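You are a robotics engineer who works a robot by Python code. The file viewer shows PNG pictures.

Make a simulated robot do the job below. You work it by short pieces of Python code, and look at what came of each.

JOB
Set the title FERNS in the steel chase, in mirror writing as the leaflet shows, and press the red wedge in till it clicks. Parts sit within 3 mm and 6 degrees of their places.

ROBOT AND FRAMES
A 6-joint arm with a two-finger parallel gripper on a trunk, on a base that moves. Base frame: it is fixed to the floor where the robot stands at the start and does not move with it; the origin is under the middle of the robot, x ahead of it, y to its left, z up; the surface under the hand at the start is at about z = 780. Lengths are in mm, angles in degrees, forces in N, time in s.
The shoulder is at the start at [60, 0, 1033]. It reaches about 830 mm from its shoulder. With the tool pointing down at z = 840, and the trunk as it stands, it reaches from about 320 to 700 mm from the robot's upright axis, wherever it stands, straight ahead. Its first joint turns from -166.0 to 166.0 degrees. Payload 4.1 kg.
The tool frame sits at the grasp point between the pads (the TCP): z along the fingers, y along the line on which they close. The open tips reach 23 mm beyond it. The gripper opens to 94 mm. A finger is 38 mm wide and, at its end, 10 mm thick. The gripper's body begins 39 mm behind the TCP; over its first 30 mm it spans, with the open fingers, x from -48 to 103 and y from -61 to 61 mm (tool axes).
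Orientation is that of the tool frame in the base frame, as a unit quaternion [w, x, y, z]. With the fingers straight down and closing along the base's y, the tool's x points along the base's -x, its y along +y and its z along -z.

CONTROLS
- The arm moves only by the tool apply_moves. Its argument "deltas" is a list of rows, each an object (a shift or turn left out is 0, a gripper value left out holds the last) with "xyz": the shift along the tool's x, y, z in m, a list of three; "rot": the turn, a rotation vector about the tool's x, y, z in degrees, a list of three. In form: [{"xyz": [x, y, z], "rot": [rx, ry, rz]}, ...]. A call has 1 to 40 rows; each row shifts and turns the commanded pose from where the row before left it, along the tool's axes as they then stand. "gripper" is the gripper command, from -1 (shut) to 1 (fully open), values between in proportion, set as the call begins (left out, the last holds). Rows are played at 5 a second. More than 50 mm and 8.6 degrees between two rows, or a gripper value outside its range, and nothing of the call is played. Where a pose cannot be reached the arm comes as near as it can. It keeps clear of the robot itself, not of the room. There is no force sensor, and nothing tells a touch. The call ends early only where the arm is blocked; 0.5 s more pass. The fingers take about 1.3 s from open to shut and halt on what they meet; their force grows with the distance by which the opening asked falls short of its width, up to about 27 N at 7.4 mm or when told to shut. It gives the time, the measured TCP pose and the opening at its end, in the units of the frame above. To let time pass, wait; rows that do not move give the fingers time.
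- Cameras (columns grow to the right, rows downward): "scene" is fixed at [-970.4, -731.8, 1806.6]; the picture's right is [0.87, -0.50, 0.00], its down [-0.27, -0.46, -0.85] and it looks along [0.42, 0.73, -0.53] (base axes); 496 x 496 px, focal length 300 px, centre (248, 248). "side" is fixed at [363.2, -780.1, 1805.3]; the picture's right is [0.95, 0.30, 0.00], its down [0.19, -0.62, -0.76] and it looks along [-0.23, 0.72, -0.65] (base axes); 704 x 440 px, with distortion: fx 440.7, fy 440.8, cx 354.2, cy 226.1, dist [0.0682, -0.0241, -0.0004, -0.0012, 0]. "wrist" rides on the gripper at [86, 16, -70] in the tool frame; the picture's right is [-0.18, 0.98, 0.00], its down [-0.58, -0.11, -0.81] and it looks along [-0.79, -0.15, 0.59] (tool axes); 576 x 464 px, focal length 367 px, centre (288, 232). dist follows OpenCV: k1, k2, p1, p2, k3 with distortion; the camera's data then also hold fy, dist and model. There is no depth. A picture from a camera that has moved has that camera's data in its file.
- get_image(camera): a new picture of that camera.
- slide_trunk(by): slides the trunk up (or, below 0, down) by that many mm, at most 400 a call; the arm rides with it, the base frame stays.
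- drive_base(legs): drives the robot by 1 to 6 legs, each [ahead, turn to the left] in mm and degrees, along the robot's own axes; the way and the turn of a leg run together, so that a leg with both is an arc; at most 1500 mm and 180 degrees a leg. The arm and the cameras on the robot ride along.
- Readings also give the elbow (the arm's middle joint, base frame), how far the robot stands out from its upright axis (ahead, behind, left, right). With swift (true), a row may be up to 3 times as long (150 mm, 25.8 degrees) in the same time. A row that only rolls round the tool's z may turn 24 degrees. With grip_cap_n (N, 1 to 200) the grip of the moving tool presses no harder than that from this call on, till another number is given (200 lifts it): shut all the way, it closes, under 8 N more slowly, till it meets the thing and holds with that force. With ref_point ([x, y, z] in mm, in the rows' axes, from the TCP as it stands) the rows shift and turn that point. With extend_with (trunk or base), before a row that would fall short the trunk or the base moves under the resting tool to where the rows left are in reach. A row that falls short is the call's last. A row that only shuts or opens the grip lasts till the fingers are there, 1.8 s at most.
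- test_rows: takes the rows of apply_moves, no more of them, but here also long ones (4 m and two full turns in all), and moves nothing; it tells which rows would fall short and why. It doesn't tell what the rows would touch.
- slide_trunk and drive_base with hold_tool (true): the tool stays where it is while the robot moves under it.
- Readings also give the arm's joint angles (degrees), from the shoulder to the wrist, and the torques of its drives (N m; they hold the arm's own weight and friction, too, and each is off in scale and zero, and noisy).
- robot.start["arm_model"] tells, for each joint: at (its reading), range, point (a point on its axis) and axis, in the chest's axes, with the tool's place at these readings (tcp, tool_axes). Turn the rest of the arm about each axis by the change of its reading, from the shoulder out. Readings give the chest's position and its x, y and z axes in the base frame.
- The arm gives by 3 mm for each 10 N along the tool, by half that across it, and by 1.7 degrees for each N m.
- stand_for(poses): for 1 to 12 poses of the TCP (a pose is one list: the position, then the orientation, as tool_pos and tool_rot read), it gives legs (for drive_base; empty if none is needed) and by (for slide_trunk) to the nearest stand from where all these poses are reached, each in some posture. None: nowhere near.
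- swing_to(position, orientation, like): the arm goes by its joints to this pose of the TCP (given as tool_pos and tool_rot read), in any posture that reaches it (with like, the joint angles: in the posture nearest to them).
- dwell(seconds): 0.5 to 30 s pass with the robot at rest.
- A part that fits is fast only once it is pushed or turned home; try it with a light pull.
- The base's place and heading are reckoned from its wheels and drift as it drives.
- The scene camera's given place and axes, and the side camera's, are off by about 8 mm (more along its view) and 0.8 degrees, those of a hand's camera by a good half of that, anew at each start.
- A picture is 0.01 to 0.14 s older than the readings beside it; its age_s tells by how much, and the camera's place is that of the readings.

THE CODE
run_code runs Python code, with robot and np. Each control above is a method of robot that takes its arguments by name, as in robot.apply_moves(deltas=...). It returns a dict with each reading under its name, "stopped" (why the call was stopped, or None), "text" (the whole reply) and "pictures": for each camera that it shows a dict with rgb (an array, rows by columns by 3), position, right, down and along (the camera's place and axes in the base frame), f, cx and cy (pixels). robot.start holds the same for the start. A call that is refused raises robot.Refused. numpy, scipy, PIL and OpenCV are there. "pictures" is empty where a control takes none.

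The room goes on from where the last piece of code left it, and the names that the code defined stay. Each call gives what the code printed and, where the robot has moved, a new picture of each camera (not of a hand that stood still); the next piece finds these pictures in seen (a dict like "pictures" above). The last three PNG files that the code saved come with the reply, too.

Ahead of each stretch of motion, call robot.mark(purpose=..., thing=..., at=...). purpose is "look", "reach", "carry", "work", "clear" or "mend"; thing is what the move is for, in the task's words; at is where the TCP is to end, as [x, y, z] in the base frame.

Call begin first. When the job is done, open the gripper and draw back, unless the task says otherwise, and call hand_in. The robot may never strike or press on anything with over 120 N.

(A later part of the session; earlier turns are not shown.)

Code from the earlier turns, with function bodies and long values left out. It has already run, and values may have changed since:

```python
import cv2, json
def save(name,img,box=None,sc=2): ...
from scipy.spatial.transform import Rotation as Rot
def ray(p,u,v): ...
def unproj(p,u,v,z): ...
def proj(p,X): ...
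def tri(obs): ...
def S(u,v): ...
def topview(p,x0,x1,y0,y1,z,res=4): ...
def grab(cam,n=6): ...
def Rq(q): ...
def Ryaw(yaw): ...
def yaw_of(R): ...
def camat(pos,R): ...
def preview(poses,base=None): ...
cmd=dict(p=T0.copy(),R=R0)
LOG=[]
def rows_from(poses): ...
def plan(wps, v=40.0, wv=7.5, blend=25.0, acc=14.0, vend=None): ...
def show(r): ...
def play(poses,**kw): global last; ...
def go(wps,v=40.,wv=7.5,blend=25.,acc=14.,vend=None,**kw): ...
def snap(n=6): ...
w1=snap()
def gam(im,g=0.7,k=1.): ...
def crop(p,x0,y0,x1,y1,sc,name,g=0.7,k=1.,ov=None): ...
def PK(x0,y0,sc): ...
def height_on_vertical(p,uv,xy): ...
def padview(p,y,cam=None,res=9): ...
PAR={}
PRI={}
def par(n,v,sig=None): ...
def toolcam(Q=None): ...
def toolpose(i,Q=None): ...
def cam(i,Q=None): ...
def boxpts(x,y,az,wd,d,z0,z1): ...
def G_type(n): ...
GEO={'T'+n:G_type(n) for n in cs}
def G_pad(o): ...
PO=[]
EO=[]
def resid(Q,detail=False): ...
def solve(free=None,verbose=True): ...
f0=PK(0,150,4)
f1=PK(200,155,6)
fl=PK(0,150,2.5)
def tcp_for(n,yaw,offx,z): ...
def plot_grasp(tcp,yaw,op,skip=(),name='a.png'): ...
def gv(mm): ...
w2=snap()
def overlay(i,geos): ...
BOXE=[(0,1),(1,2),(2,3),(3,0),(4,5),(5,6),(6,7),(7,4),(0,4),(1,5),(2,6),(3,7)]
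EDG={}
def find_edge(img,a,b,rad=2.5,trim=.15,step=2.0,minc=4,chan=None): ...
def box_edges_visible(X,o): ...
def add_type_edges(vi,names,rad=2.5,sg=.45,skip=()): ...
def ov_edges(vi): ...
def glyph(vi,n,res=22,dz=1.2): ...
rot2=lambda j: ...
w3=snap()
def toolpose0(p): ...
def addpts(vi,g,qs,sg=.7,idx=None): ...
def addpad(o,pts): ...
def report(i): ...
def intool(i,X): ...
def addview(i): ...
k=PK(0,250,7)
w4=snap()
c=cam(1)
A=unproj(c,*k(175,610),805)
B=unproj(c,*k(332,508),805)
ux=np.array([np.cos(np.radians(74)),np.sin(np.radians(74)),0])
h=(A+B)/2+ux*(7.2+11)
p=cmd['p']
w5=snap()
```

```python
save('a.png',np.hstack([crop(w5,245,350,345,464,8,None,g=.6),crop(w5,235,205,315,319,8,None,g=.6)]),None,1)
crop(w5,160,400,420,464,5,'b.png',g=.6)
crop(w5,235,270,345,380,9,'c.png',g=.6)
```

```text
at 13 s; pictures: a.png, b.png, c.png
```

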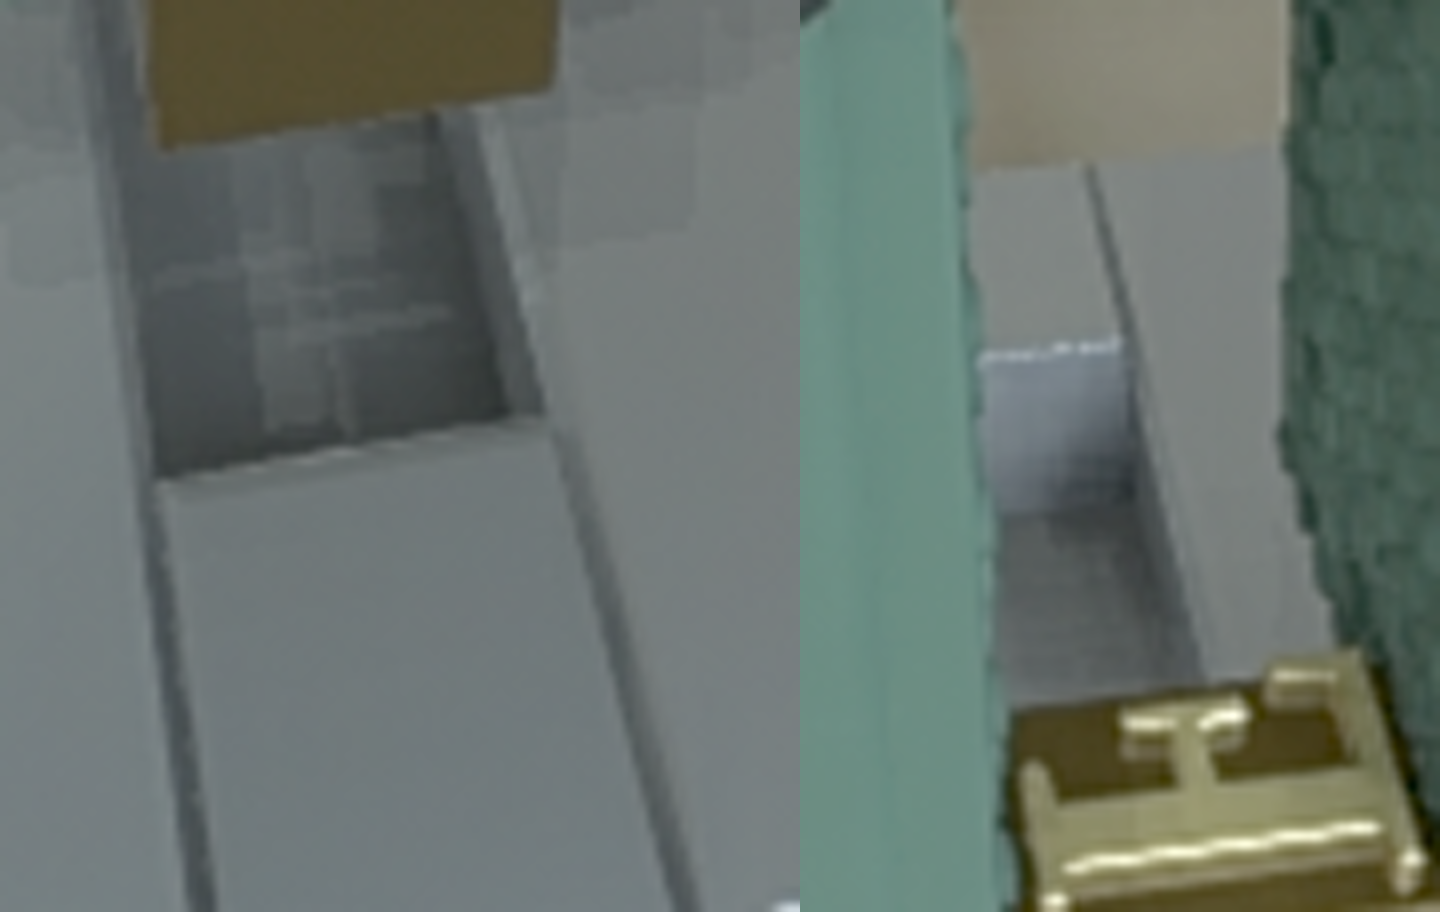

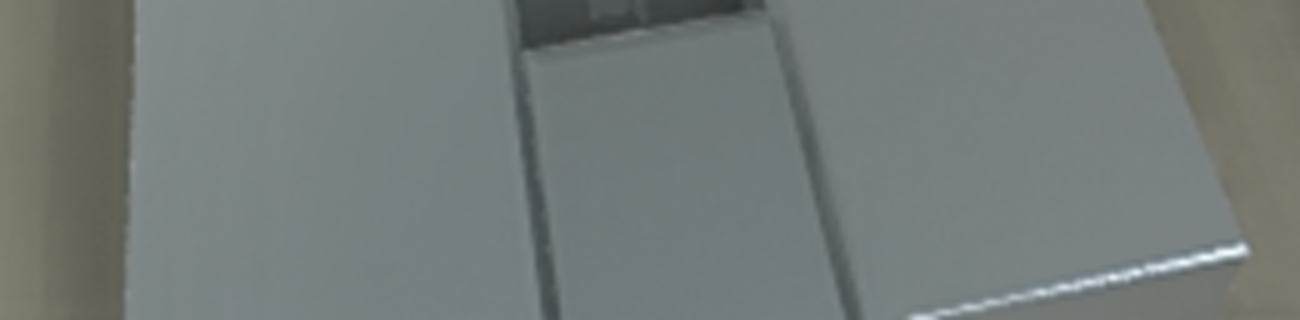

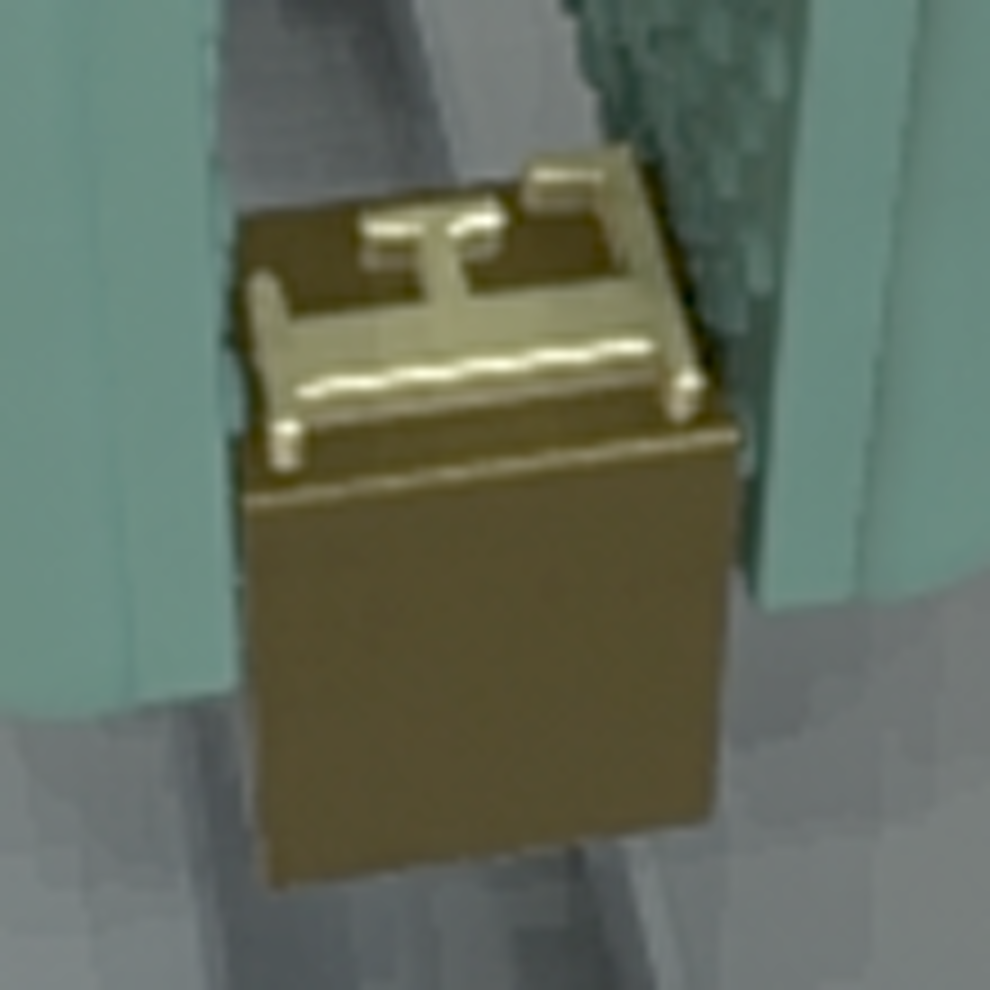

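```python
par('ch',[495.3,153.1,74,805],[10,10,5,5]); par('cd',[18,85,12,20,20,66,25],[3,10,3,5,5,10,5])  # sw,L,depth,e0,e1,W,height
def chpt(Q,st):
    x,y,az,zt=Q['ch']; u=np.array([np.cos(np.radians(az)),np.sin(np.radians(az)),0]); t=np.array([u[1],-u[0],0]); st=np.atleast_2d(np.array(st,float))
    return np.array([x,y,zt])+st[:,:1]*u+st[:,1:2]*t+st[:,2:3]*np.array([0,0,1.])
def inch(X):
    x,y,az,zt=PAR['ch']; u=np.array([np.cos(np.radians(az)),np.sin(np.radians(az)),0]); t=np.array([u[1],-u[0],0]); D=np.array(X)-[x,y,zt]
    return np.stack([D@u,D@t,D[...,2]],-1)
def G_ch(Q):
    sw,L,dp,e0,e1,W,H=Q['cd']; a=sw/2;b=W/2
    return chpt(Q,[(0,-a,0),(0,a,0),(L,a,0),(L,-a,0),(0,-a,-dp),(0,a,-dp),(L,a,-dp),(L,-a,-dp),(-e0,-b,0),(-e0,b,0),(L+e1,b,0),(L+e1,-b,0),(-e0,-b,-H),(-e0,b,-H),(-e0,-a,0),(-e0,a,0),(L+e1,a,0),(L+e1,-a,0)])
GEO['ch']=G_ch; EDG['ch']=[(0,1),(14,17),(15,16),(2,3),(5,6),(6,7),(4,7),(8,9),(9,10),(10,11),(11,8),(8,12),(12,13)]
kA=PK(245,350,8); kB=lambda X,Y:PK(235,205,8)(X-800,Y); kC=PK(160,400,5); kD=PK(80,170,3); kE=PK(235,270,9); k1=PK(0,250,7)
addpts(5,'ch',{0:kA(152,478),1:kA(548,413),2:kB(1128,342),6:kB(1135,500),16:kB(1090,165),9:kC(1248,247)},.5)
def addline(vi,g,i,j,qs,sg=.5): EO.append((vi,g,i,j,np.array(qs),sg))
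addline(5,'ch',14,17,[kA(160,560),kA(205,910)]); addline(5,'ch',15,16,[kA(573,490),kA(683,910)]); addline(5,'ch',5,6,[kA(432,120),kA(510,412)],.7)
addline(5,'ch',8,11,[kC(137,0),kC(123,318),kD(342,200),kD(327,560)]); addline(5,'ch',9,10,[kC(1140,0),kD(830,460)]); addline(5,'ch',8,9,[kC(900,320),kC(1100,278)])
addpts(1,'ch',{0:k1(175,610),1:k1(332,508),14:k1(258,705),15:k1(425,592),8:k1(0,872),12:k1(108,1000)},.6)
addline(1,'ch',12,13,[k1(528,712)]); addline(1,'ch',1,2,[k1(0,165)],1); addline(1,'ch',0,3,[k1(0,410)],1)
def G_held(n):
    def f(Q):
        x,y,z,pit,rol=Q['H'+n]; wd=Q['T'+n][3]; d,h=Q['ty'][:2]
        B=np.array([[a*wd/2,b*d/2,zz] for zz in(h,0) for a,b in((1,-1),(-1,-1),(-1,1),(1,1))])
        return Rot.from_euler('yx',[pit,rol],degrees=True).apply(B)+[x,y,z]
    return f
def addheld(n,x=11,z=14.5):
    par('H'+n,[x,0,z,0,0],[5,.15,5,.7,.3]); GEO['H'+n]=G_held(n)
addheld('F')
addpts_t=lambda g,qs,sg=.5:[PO.append(('tool',g,j,np.array(q),sg)) for j,q in qs.items()]
addpts_t('HF',{7:kE(243,497),4:kE(742,432),3:kE(270,890),0:kE(715,818),6:kE(237,218)})
addpad(16.1,{0:kE(238,692),3:kE(760,610)})
add_type_edges(4,'S',rad=4)
# the type's depth from the opening
PRI['ty']=(np.array([16.3,21,786]),np.array([.2,2,10]))
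solve()
for i in range(len(LOG)): report(i)
def ov_tool(g):
    uv=proj(toolcam(),GEO[g](PAR)); return [(uv[a],uv[b],(255,128,0)) for a,b in EDG.get(g,BOXE)]
crop(w5,160,200,420,464,4,'a.png',ov=overlay(5,['ch'])+ov_tool('HF'))
def held_in_chase(i,n):
    t,R=toolpose(i); return inch(t+R.apply(GEO['H'+n](PAR)))
print(held_in_chase(5,'F'))
```

```text
rms 0.612251267493837 791
he [ 1.97 -2.22 -1.57  0.28  0.08 -0.34] +- [0.36 0.23 0.48 0.08 0.11 0.1 ]
pad [ 18.21  23.03 -28.67   1.08] +- [0.16 0.3  0.41 0.14]
ty [ 16.36  21.27 786.28] +- [0.08 0.14 0.7 ]
TF [ 566.75 -108.37 -131.24   12.73] +- [0.41 0.34 0.4  0.15]
TS [ 531.05 -115.77   84.21   11.83] +- [0.35 0.35 0.47 0.13]
TR [576.36 -27.86 -19.45  16.21] +- [0.46 0.33 0.78 0.26]
TB [540.22 -27.89 -17.22  14.97] +- [0.39 0.32 0.72 0.24]
TE [622.01 127.25 118.96  15.74] +- [0.89 0.82 1.55 1.4 ]
TH [626.11  86.72 -17.31  18.31] +- [0.7  0.57 1.05 0.51]
TN [600.68  43.43 -90.08  17.4 ] +- [0.56 0.42 0.69 0.3 ]
TP [569.39  71.68 -17.53  13.39] +- [0.54 0.51 1.08 0.48]
v0 [ 0.59  0.75 -0.03  0.01 -0.    0.03] +- [0.77 0.66 0.74 0.08 0.09 0.07]
v1 [-0.02 -0.49  0.14 -0.08  0.05 -0.  ] +- [0.33 0.4  0.32 0.08 0.08 0.06]
v2 [ 1.03  0.44  0.01 -0.02 -0.08 -0.05] +- [0.34 0.28 0.31 0.08 0.09 0.08]
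v3 [-0.54  0.06  0.13 -0.01  0.   -0.03] +- [0.32 0.28 0.28 0.08 0.08 0.07]
v4 [-0.27 -0.04  0.05 -0.03 -0.03 -0.02] +- [0.32 0.29 0.31 0.08 0.08 0.08]
v5 [ 0.17 -0.03 -0.19 -0.02 -0.02  0.05] +- [0.38 0.39 0.34 0.08 0.08 0.08]
ch [493.93 150.28  73.99 807.97] +- [0.57 0.86 0.15 1.3 ]
cd [17.85 86.83 14.03 20.74 20.85 69.44 25.35] +- [0.21 0.93 0.52 0.25 0.69 0.65 0.59]
HF [10.87 -0.08 14.96  0.17  0.02] +- [0.59 0.12 0.76 0.46 0.24]
0 fit-cmd [ 0.59  0.75 -0.03] [ 0.01 -0.    0.03] read-cmd [0. 0. 0.] [0. 0. 0.]
1 fit-cmd [-0.02 -0.49  0.14] [-0.08  0.05 -0.  ] read-cmd [-0.1 -1.1 -0.2] [-0.14  0.08 -0.09]
2 fit-cmd [1.03 0.44 0.01] [-0.02 -0.08 -0.05] read-cmd [1.7 1.8 0.2] [-0.08 -0.21 -0.1 ]
3 fit-cmd [-0.54  0.06  0.13] [-0.01  0.   -0.03] read-cmd [ 0.45 -1.39  0.9 ] [-0.04 -0.11 -0.16]
4 fit-cmd [-0.27 -0.04  0.05] [-0.03 -0.03 -0.02] read-cmd [0.39 0.69 0.9 ] [-0.08 -0.21 -0.16]
5 fit-cmd [ 0.17 -0.03 -0.19] [-0.02 -0.02  0.05] read-cmd [ 0.06  0.39 -0.8 ] [-0.09 -0.07  0.15]
[[ 4.03  9.03 17.65]
 [16.76  9.02 17.6 ]
 [16.74 -7.34 17.59]
 [ 4.01 -7.33 17.63]
 [ 4.1   9.01 38.92]
 [16.83  9.   38.88]
 [16.81 -7.36 38.87]
 [ 4.08 -7.34 38.91]]
at 13 s; pictures: a.png
```

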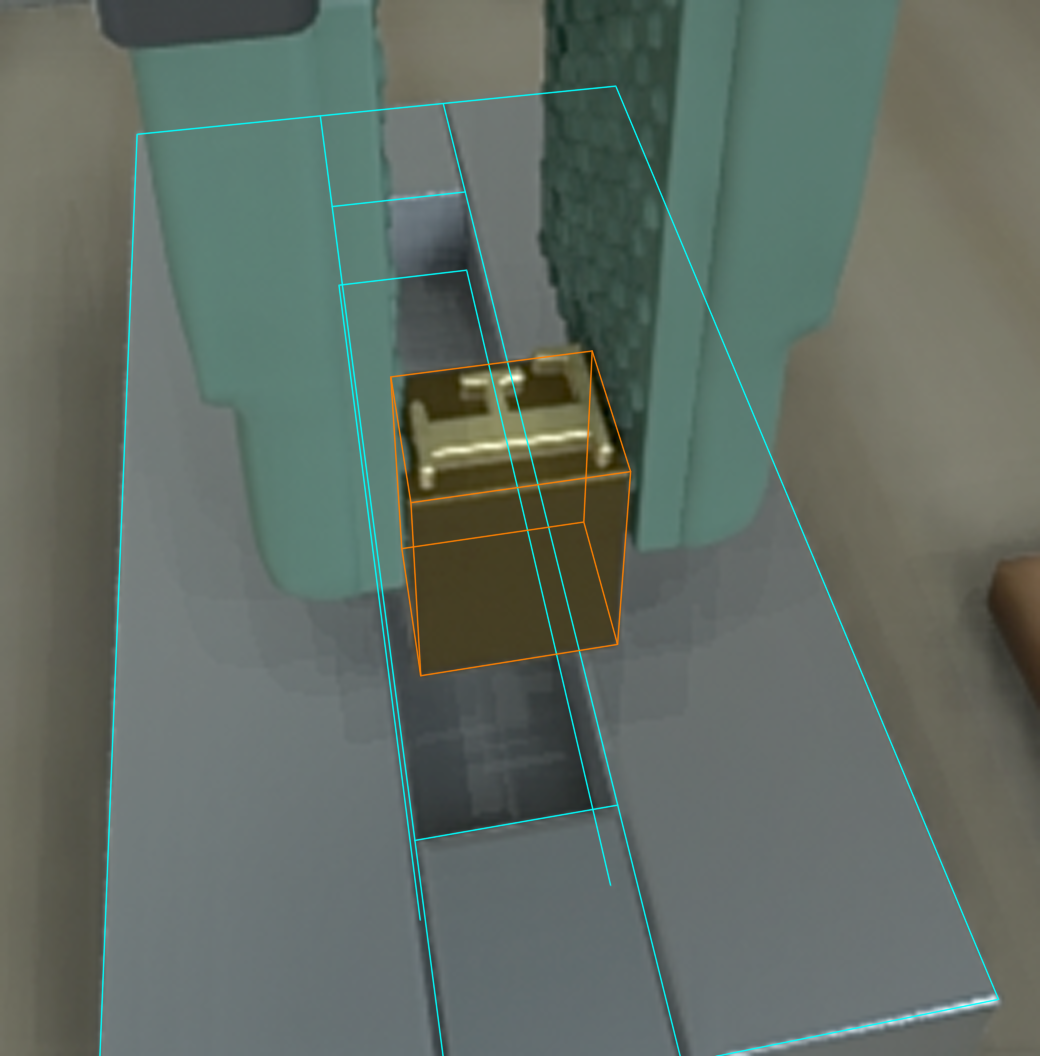

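```python
def chvec(ds,dt,dz): return chpt(PAR,[ds,dt,dz])[0]-chpt(PAR,[0,0,0])[0]
def aim(i,n,s0,zb,t0=0.):
    Hc=held_in_chase(i,n)[:4]; near=Hc[:,0].min()
    return LOG[i]['cp']+chvec(s0-Hc[[0,3],0].mean(),t0-Hc[:,1].mean(),zb-Hc[:,2].mean())
tgt=aim(5,'F',1.0,5.); print(tgt)
r=go([[*tgt,PAR['ch'][2]]],v=12,acc=6)
w6=snap(); addview(6)
crop(w6,160,200,420,464,4,'a.png',ov=overlay(6,['ch'])+ov_tool('HF'))
save('b.png',np.hstack([crop(w6,245,340,345,454,8,None,g=.6),crop(w6,235,190,315,304,8,None,g=.6)]),None,1)
```

```text
[498.7  167.94 849.38]
t 13.4 pos [498.9, 168.3, 848.6] yaw 74.15 rot [0.0, -0.603, 0.798, -0.001] open 15.9 stop None | cmd [498.7  167.94 849.38] 73.99
  q [-21.0, 38.0, 0.0, 100.9, -0.2, 41.1, -52.9] tau [-0.43, -16.12, -0.16, -5.58, -0.02, -0.03, 0.06] chest [0.4, -0.3, 1032.0]
snap 6
at 13 s; pictures: scene, wrist, side, a.png, b.png
```

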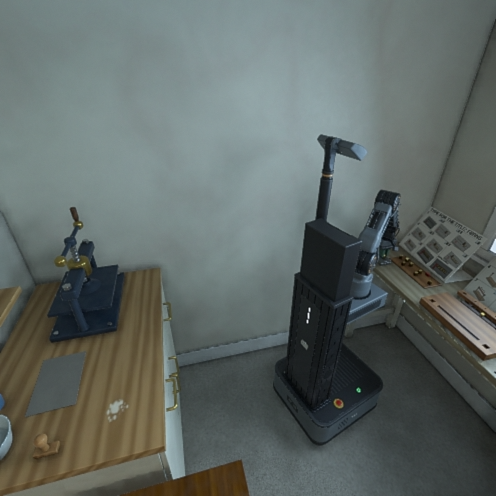

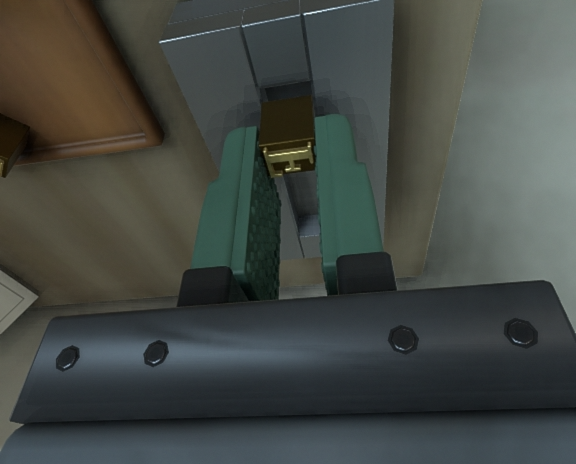

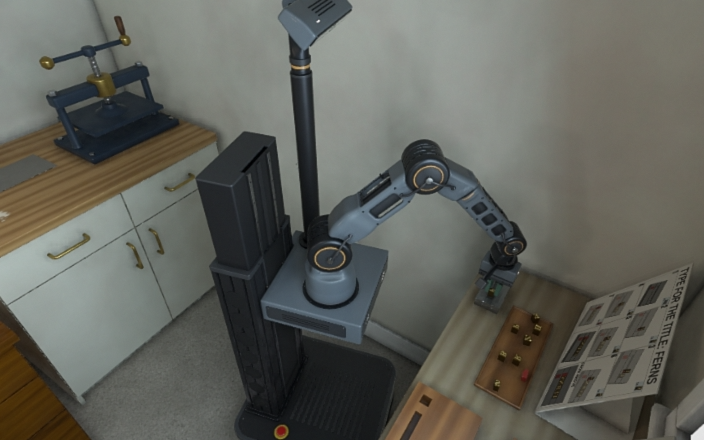

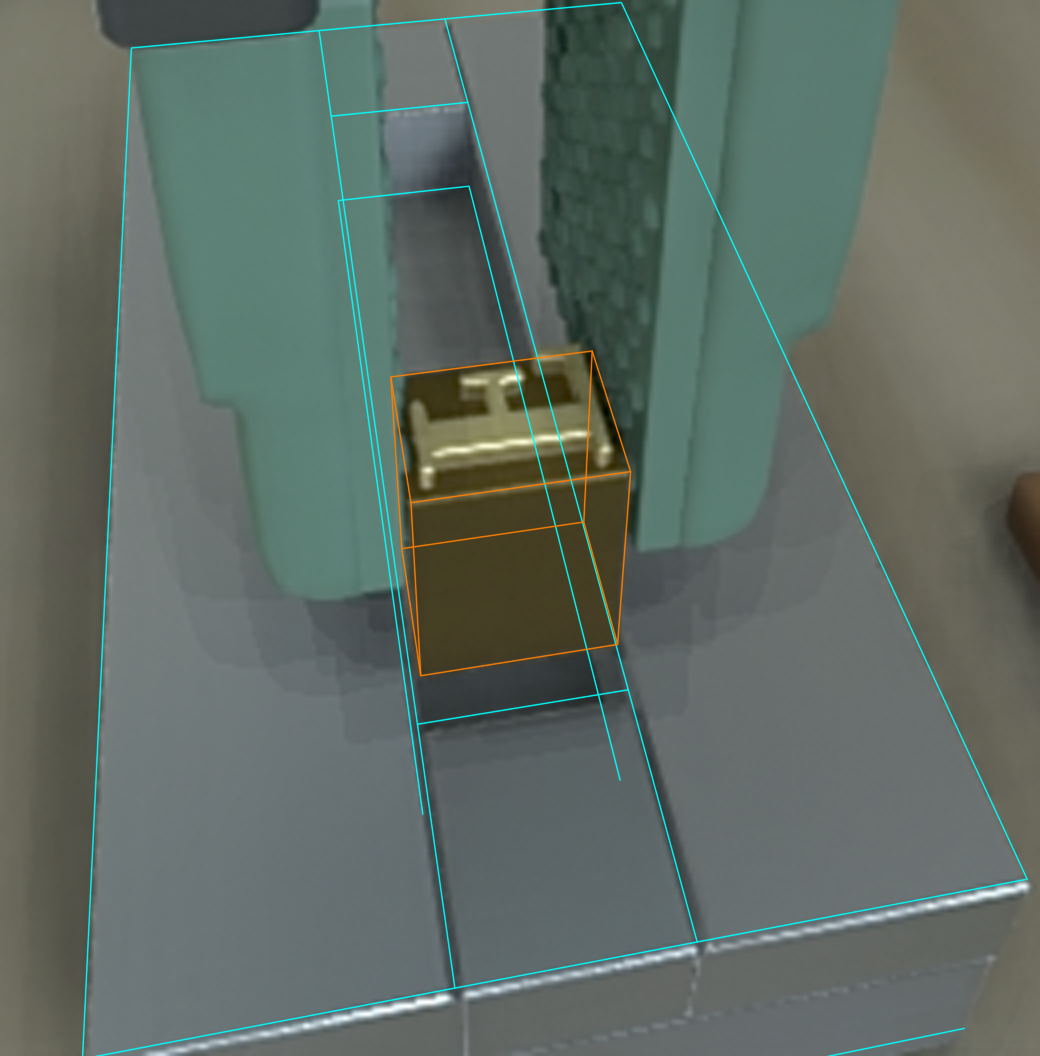

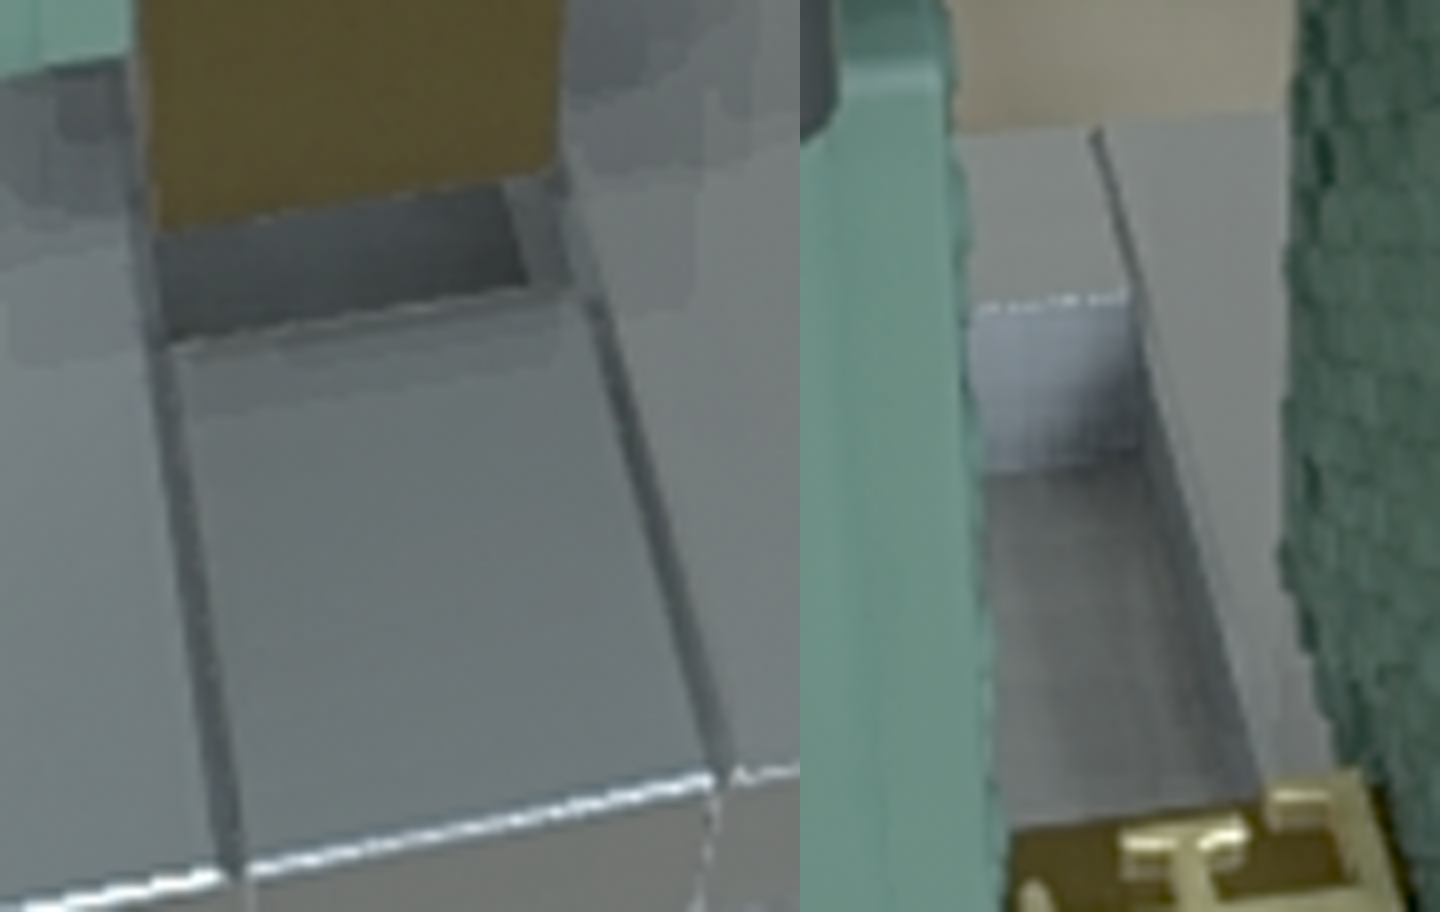

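```python
par('fr',[12],[3])
def G_ch(Q):
    sw,L,dp,e0,e1,W,H=Q['cd']; a=sw/2;b=W/2; fr=Q['fr'][0]
    return chpt(Q,[(0,-a,0),(0,a,0),(L,a,0),(L,-a,0),(0,-a,-dp),(0,a,-dp),(L,a,-dp),(L,-a,-dp),(-e0,-b,0),(-e0,b,0),(L+e1,b,0),(L+e1,-b,0),(-e0,-b,-H),(-e0,b,-H),(-e0,-a,0),(-e0,a,0),(L+e1,a,0),(L+e1,-a,0),(-e0,b,-fr),(-e0,a,-fr),(-e0,-b,-fr)])
GEO['ch']=G_ch
kA=PK(245,340,8); kB=lambda X,Y:PK(235,190,8)(X-800,Y); kF=PK(160,200,4)
addpts(6,'ch',{0:kA(160,343),1:kA(588,281),14:kA(235,876),15:kA(726,776),2:kB(1136,293),6:kB(1142,448),16:kB(1096,127),9:kF(1029,885),18:kF(996,957),19:kF(690,1017)},.5)
addpts(1,'ch',{20:k1(55,932)},.6)
addline(6,'ch',5,6,[kA(503,190),kA(528,283)],.8); addline(6,'ch',6,7,[kB(990,470)],.7); addline(6,'ch',10,11,[kB(960,135),kB(1280,110)],.5);  addline(5,'ch',10,11,[PK(235,205,8)(180,172),PK(235,205,8)(480,145)],.5)
addline(6,'ch',8,9,[kF(150,1054)])
def add_ch_outer(vi,segs,rad=3):
    c=cam(vi); X=GEO['ch'](PAR)
    for i,j,f0,f1 in segs:
        a,b=proj(c,[X[i]+(X[j]-X[i])*f0,X[i]+(X[j]-X[i])*f1]); q=find_edge(c['rgb'],a,b,rad,trim=0.02,minc=3)
        if len(q): EO.append((vi,'ch',i,j,q,.7))
add_ch_outer(6,[(8,11,0.02,.8),(9,10,.02,.28)])
solve(verbose=['he','pad','ty','ch','cd','fr','HF','v5','v6'])
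print(held_in_chase(6,'F'))
crop(w6,160,200,420,464,4,'a.png',ov=overlay(6,['ch'])+ov_tool('HF')+ov_edges(6))
```

```text
rms 0.6199347213475509 844
he [ 1.82 -2.15 -1.59  0.32  0.13 -0.33] +- [0.34 0.22 0.47 0.08 0.11 0.1 ]
pad [ 18.18  23.03 -28.66   1.06] +- [0.16 0.3  0.41 0.14]
ty [ 16.36  21.31 786.12] +- [0.08 0.14 0.69]
v5 [ 0.22 -0.2  -0.46 -0.03 -0.02  0.06] +- [0.29 0.32 0.33 0.08 0.08 0.07]
ch [493.99 150.02  74.03 807.64] +- [0.47 0.75 0.12 1.15]
cd [18.   86.83 13.42 20.61 20.91 69.37 25.29] +- [0.18 0.81 0.4  0.21 0.43 0.59 0.56]
HF [10.8  -0.08 15.    0.17  0.04] +- [0.59 0.12 0.76 0.46 0.24]
v6 [-0.01  0.24  0.15 -0.03 -0.02  0.01] +- [0.28 0.31 0.31 0.07 0.08 0.07]
fr [11.43] +- [0.3]
[[ 1.51  7.81  5.62]
 [14.24  7.81  5.57]
 [14.25 -8.54  5.55]
 [ 1.52 -8.55  5.6 ]
 [ 1.58  7.78 26.92]
 [14.32  7.79 26.88]
 [14.33 -8.57 26.86]
 [ 1.59 -8.57 26.9 ]]
at 13 s; pictures: a.png
```

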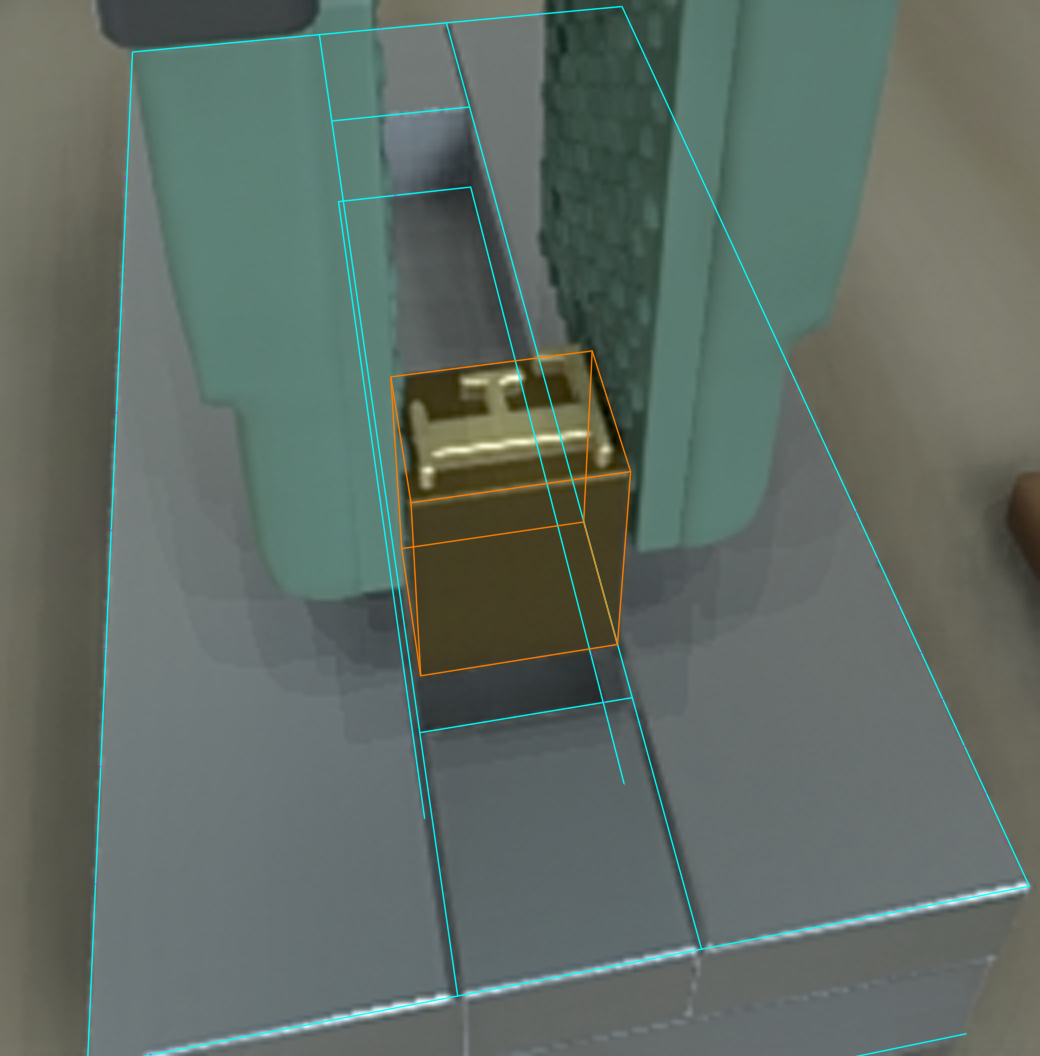

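```python
A1,_=tri([(cam(0),*f0(540,187)),(cam(1),*f1(1132,186))]); A2,_=tri([(cam(0),*f0(738,520)),(cam(1),*f1(1305,982))])
A3,e=tri([(cam(1),*PK(400,320,14)(293,108)),(cam(2),*PK(225,280,14)(203,122)),(cam(3),*PK(215,215,14)(178,88))]); print(A1,A2,A3,e)
Lb=[unproj(cam(1),*fl(*q),784) for q in[(1066,474),(400,86)]]
lx=(Lb[0]-Lb[1]); lx/=np.linalg.norm(lx); ly=A1-A3; ly-=lx*(ly@lx); ly/=np.linalg.norm(ly); print(lx,ly)
def leaf(vi,a0,a1,b0,b1,res=9):
    c=cam(vi); A,B=np.meshgrid(np.arange(a0,a1,1/res),np.arange(b1,b0,-1/res))
    X=A3+A[...,None]*lx+B[...,None]*ly; uv=proj(c,X.reshape(-1,3)).reshape(*A.shape,2).astype(np.float32)
    return gam(cv2.remap(c['rgb'],uv[...,0],uv[...,1],cv2.INTER_CUBIC),.6)
save('a.png',np.vstack([leaf(i,-140,5,18,58) for i in(1,2,0)]),None,1)
save('b.png',leaf(1,-270,-130,-5,100),None,1)
```

```text
[703.38 -86.99 882.2 ] [ 631.73 -137.77  796.9 ] [ 627.05 -142.19  792.2 ] [array([ 0.1, -0.1]), array([0.2, 0.2]), array([-0.1,  0. ])]
[-0.34 -0.94  0.  ] [ 0.48 -0.17  0.86]
at 13 s; pictures: a.png, b.png
```

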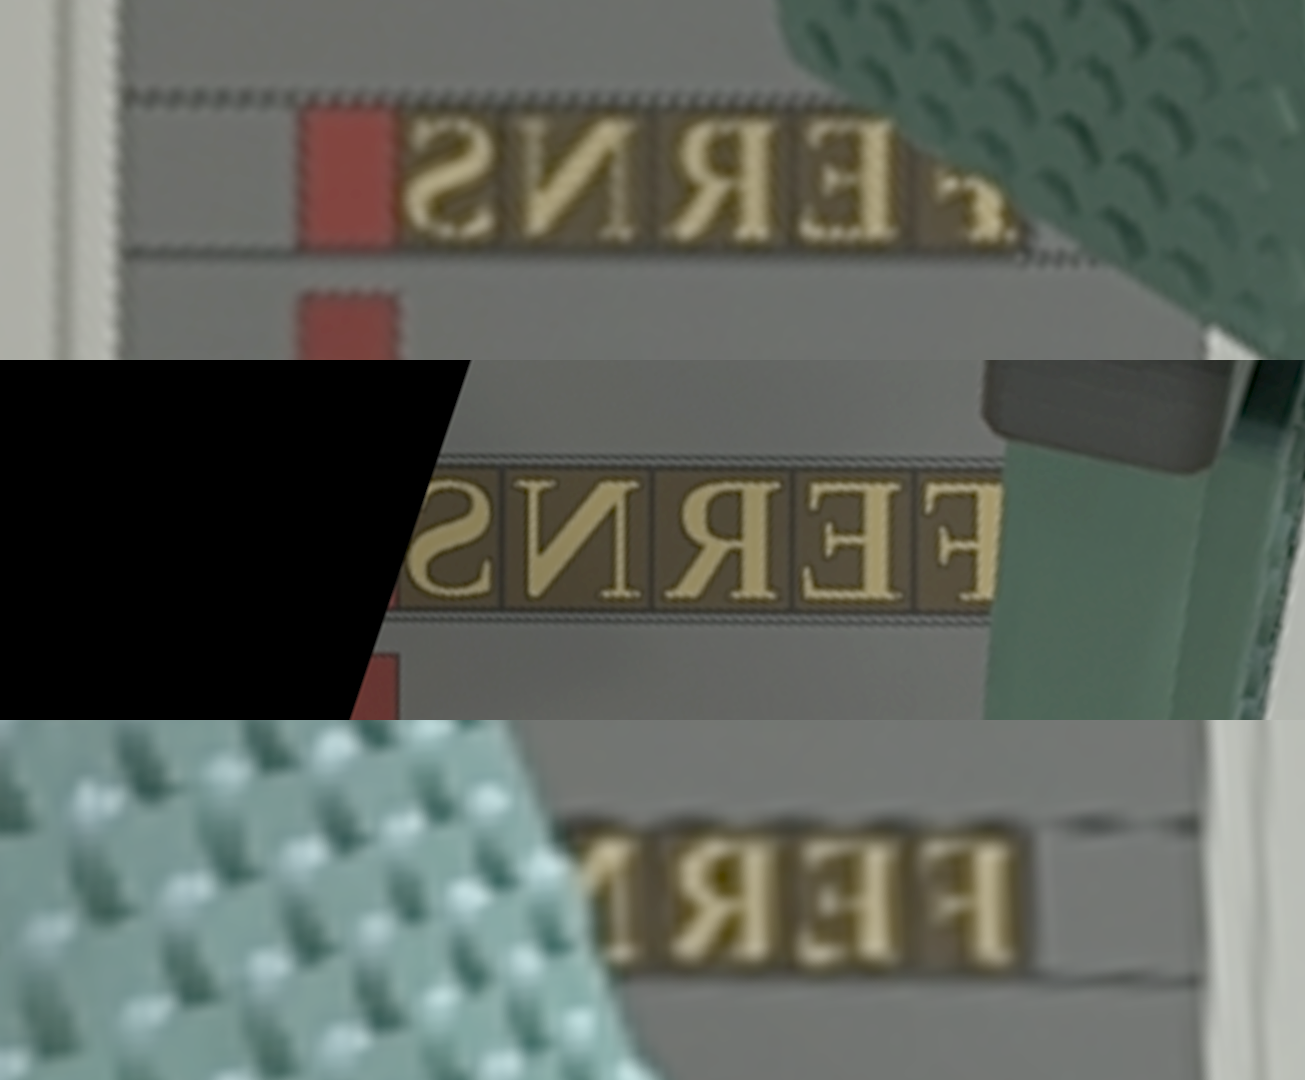

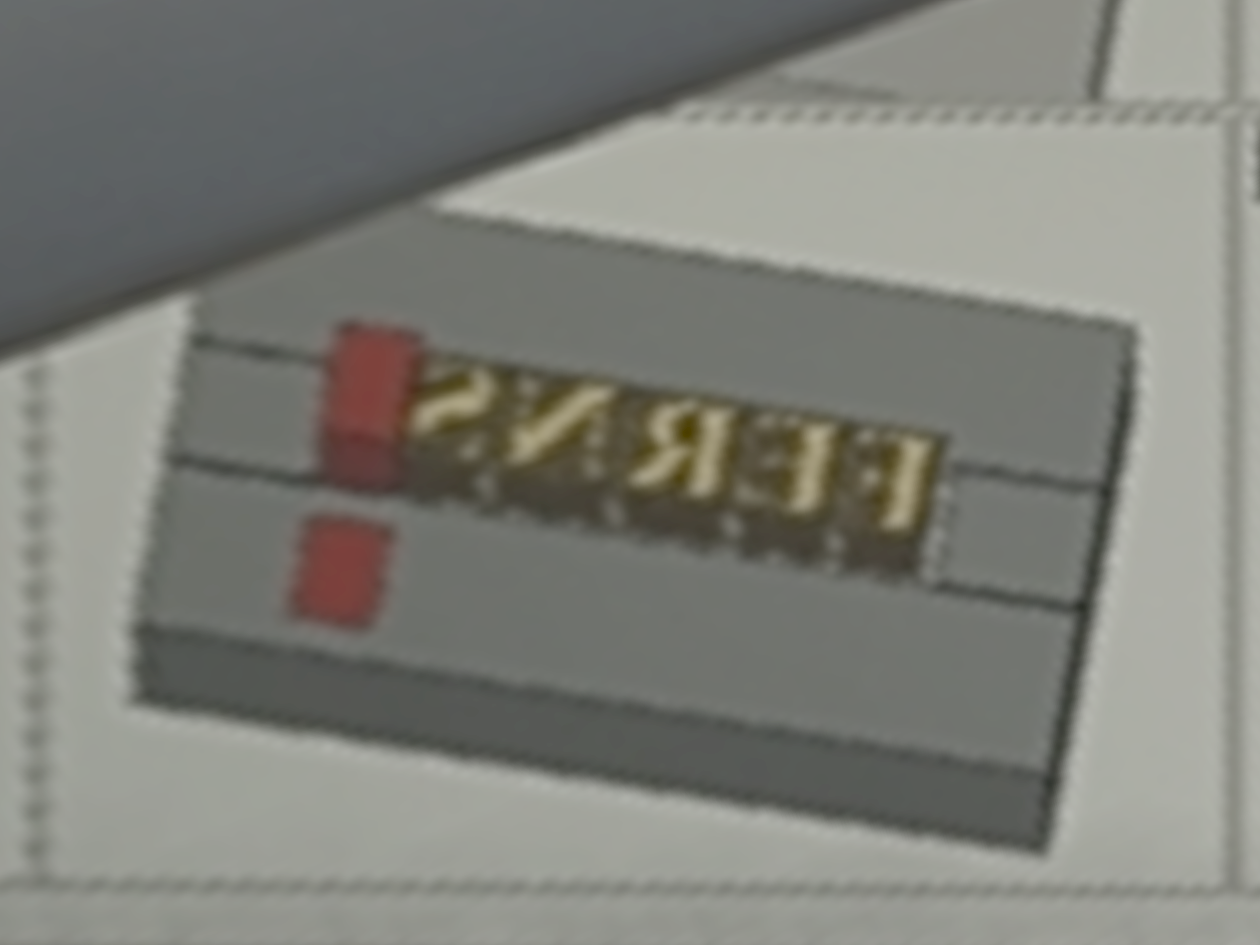

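```python
t1=aim(6,'F',1.3,2.5); t2=aim(6,'F',1.1,-11.6); yaw=PAR['ch'][2]
r=go([[*t1,yaw],[*t2,yaw]],v=4,acc=3,blend=2)
w7=snap(); addview(7)
crop(w7,160,160,420,464,3.5,'a.png',ov=overlay(7,['ch'])+ov_tool('HF'))
```

```text
t 14.8 pos [498.0, 166.8, 832.7] yaw 74.15 rot [0.003, -0.603, 0.798, 0.0] open 15.9 stop None | cmd [498.94 167.44 832.2 ] 74.03
  q [-20.9, 40.0, 0.0, 100.8, 0.0, 39.1, -53.2] tau [0.26, -15.68, -0.34, -4.49, -0.24, 0.35, 0.08] chest [0.5, -0.1, 1031.9]
snap 7
at 15 s; pictures: scene, wrist, side, a.png
```

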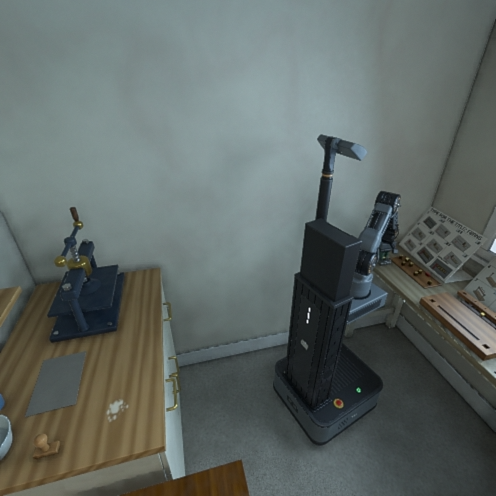

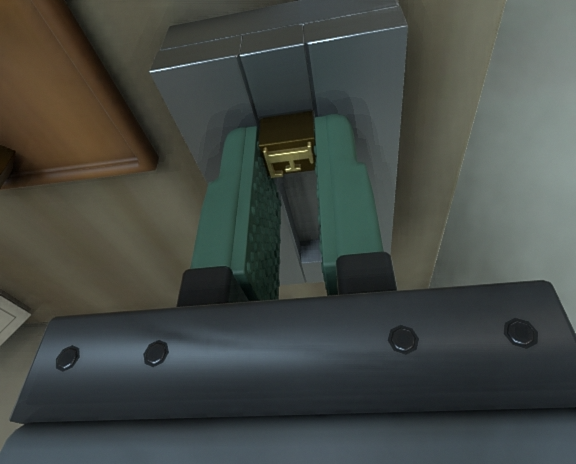

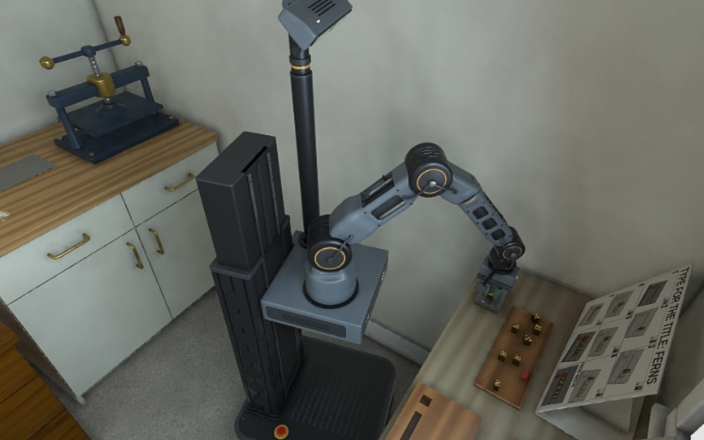

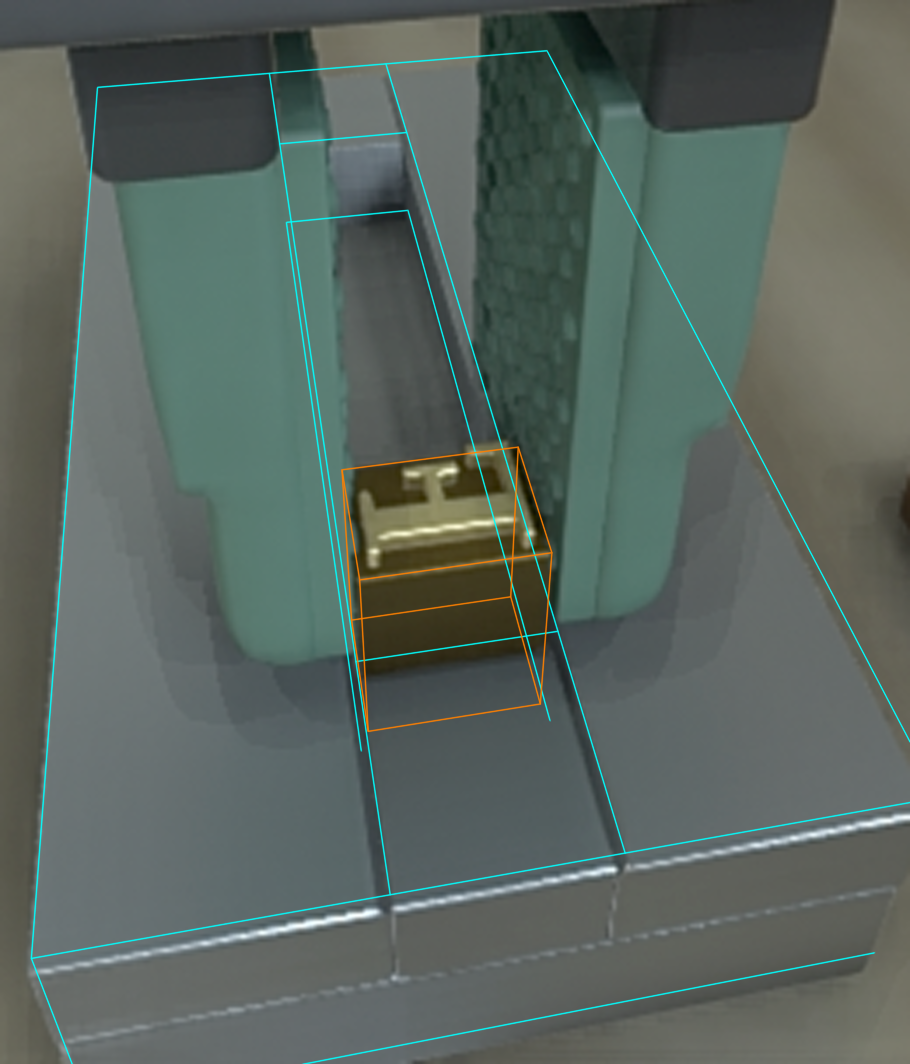

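```python
crop(w7,150,310,430,464,5,'a.png',g=.6)
crop(w7,235,165,315,245,10,'b.png',g=.6)
```

```text
at 15 s; pictures: a.png, b.png
```

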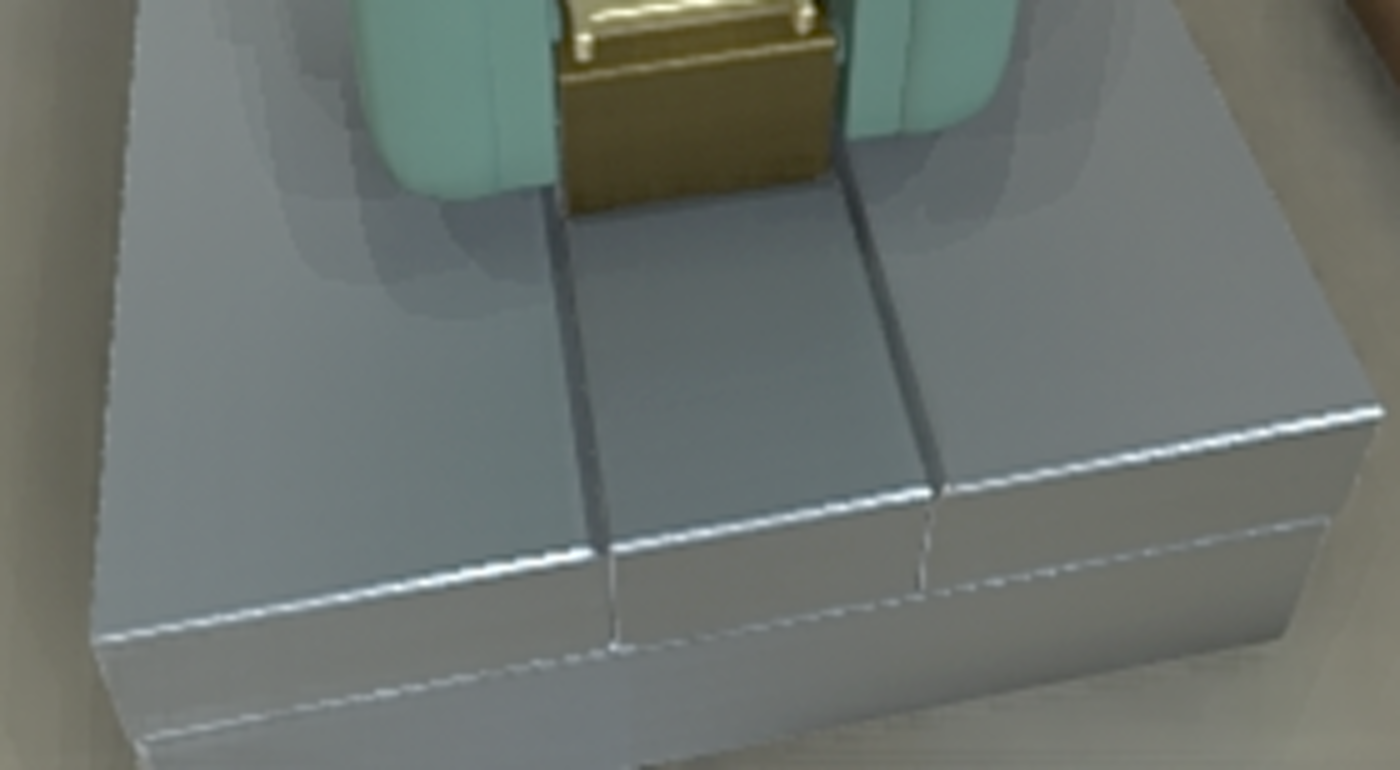

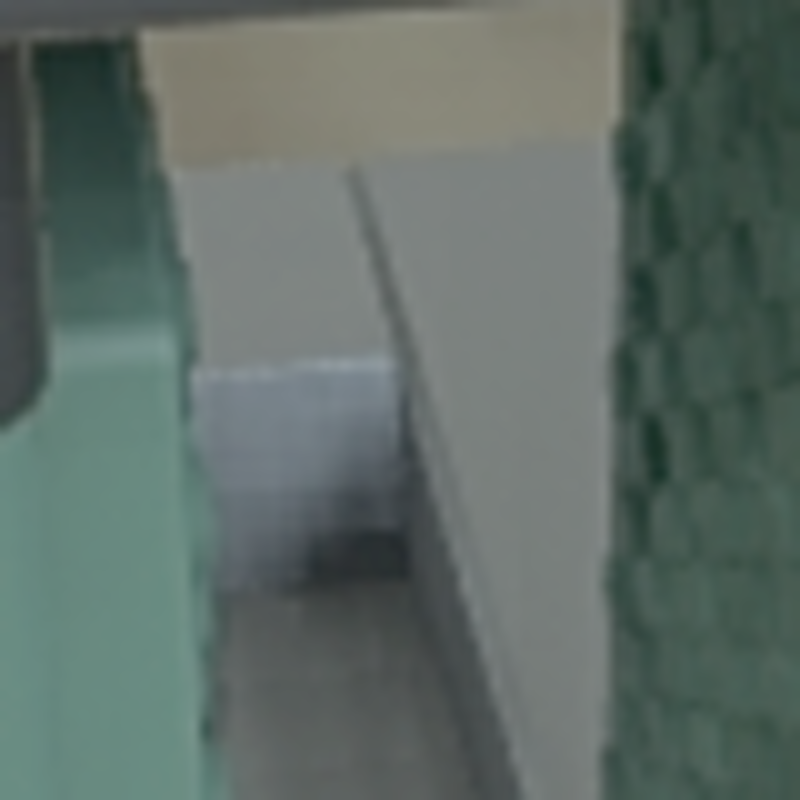

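```python
kA=PK(150,310,5); kB=PK(235,165,10)
addpts(7,'ch',{8:kA(92,642),9:kA(1385,408),14:kA(603,551),15:kA(938,490),18:kA(1330,520),19:kA(921,594),20:kA(138,742),13:kA(1281,637),16:kB(350,163),2:kB(403,358),6:kB(412,575)},.5)
addline(7,'ch',0,1,[kA(580,214),kA(820,178)],.5); addline(7,'ch',14,17,[kA(555,200)]); addline(7,'ch',15,16,[kA(850,185)]); addline(7,'ch',12,13,[kA(660,765)]); addline(7,'ch',8,11,[kA(134,10),kA(113,330)]); addline(7,'ch',9,10,[kA(1165,5)])
PRI['v7']=(np.zeros(6),np.array([1,1,1,.3,.3,.1]))
solve(verbose=['he','pad','ty','ch','cd','fr','HF','v5','v6','v7'])
print(held_in_chase(7,'F'))
XTRA=[]
_resid=resid
def resid(Q,detail=False):
    r=_resid(Q,detail)
    if detail or not XTRA: return r
    return np.concatenate([r]+[np.atleast_1d(f(Q)) for f in XTRA])
def held_s(Q,i,n):
    t,R=toolpose(i,Q); X=t+R.apply(GEO['H'+n](Q)); x,y,az,zt=Q['ch']; return (X-[x,y,zt])@np.array([np.cos(np.radians(az)),np.sin(np.radians(az)),0])
XTRA.append(lambda Q: held_s(Q,7,'F')[[0,3]].mean()/.25)
solve(verbose=['he','pad','ty','ch','cd','fr','HF','v5','v6','v7'])
print(held_in_chase(7,'F')); print(held_in_chase(6,'F'))
```

```text
rms 0.655342613942243 880
he [ 1.72 -2.09 -1.61  0.34  0.17 -0.31] +- [0.34 0.22 0.47 0.08 0.11 0.09]
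pad [ 18.15  23.03 -28.66   1.05] +- [0.16 0.3  0.41 0.14]
ty [ 16.36  21.33 786.02] +- [0.08 0.14 0.69]
v5 [ 0.2  -0.21 -0.61 -0.04 -0.02  0.08] +- [0.28 0.3  0.35 0.08 0.08 0.07]
ch [493.87 149.73  74.05 807.91] +- [0.46 0.74 0.11 1.15]
cd [18.01 86.51 13.27 20.44 20.74 69.12 26.47] +- [0.17 0.8  0.31 0.2  0.39 0.6  0.39]
HF [10.75 -0.09 15.03  0.18  0.05] +- [0.59 0.12 0.76 0.46 0.24]
v6 [-0.02  0.23  0.05 -0.04 -0.02  0.02] +- [0.27 0.3  0.3  0.07 0.08 0.07]
fr [11.55] +- [0.21]
v7 [ 0.15  0.17  1.6  -0.07 -0.26 -0.03] +- [0.3  0.32 0.38 0.14 0.21 0.08]
[[  1.43   8.54 -10.41]
 [ 14.17   8.55 -10.45]
 [ 14.18  -7.81 -10.54]
 [  1.45  -7.82 -10.51]
 [  1.49   8.42  10.91]
 [ 14.23   8.43  10.88]
 [ 14.25  -7.93  10.78]
 [  1.51  -7.94  10.82]]
rms 0.6601371629295714 881
he [ 1.55 -2.16 -1.44  0.36  0.18 -0.35] +- [0.32 0.22 0.46 0.08 0.11 0.09]
pad [ 18.1   23.02 -28.54   0.98] +- [0.16 0.3  0.41 0.13]
ty [ 16.33  21.29 786.03] +- [0.08 0.14 0.69]
v5 [ 0.24 -0.11 -0.48 -0.04 -0.02  0.08] +- [0.28 0.3  0.32 0.08 0.08 0.07]
ch [494.35 150.61  74.09 806.59] +- [0.38 0.55 0.11 0.87]
cd [18.19 87.39 13.4  20.67 20.96 69.85 26.73] +- [0.14 0.62 0.3  0.15 0.37 0.43 0.37]
HF [11.17 -0.04 14.5   0.1   0.07] +- [0.54 0.11 0.7  0.46 0.24]
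v6 [ 0.01  0.29  0.07 -0.03 -0.02  0.02] +- [0.28 0.29 0.29 0.07 0.08 0.07]
fr [11.66] +- [0.2]
v7 [ 0.17  0.21  1.5  -0.08 -0.24 -0.03] +- [0.3  0.31 0.37 0.14 0.21 0.08]
[[ 0.13  8.27 -8.62]
 [12.81  8.29 -8.65]
 [12.84 -8.04 -8.74]
 [ 0.15 -8.06 -8.71]
 [ 0.17  8.15 12.67]
 [12.85  8.17 12.64]
 [12.88 -8.16 12.55]
 [ 0.19 -8.18 12.57]]
[[ 0.57  7.58  7.11]
 [13.25  7.6   7.08]
 [13.28 -8.73  7.05]
 [ 0.59 -8.75  7.08]
 [ 0.61  7.54 28.39]
 [13.3   7.56 28.36]
 [13.33 -8.76 28.34]
 [ 0.64 -8.78 28.37]]
at 15 s; pictures: none, as the robot has not moved
```

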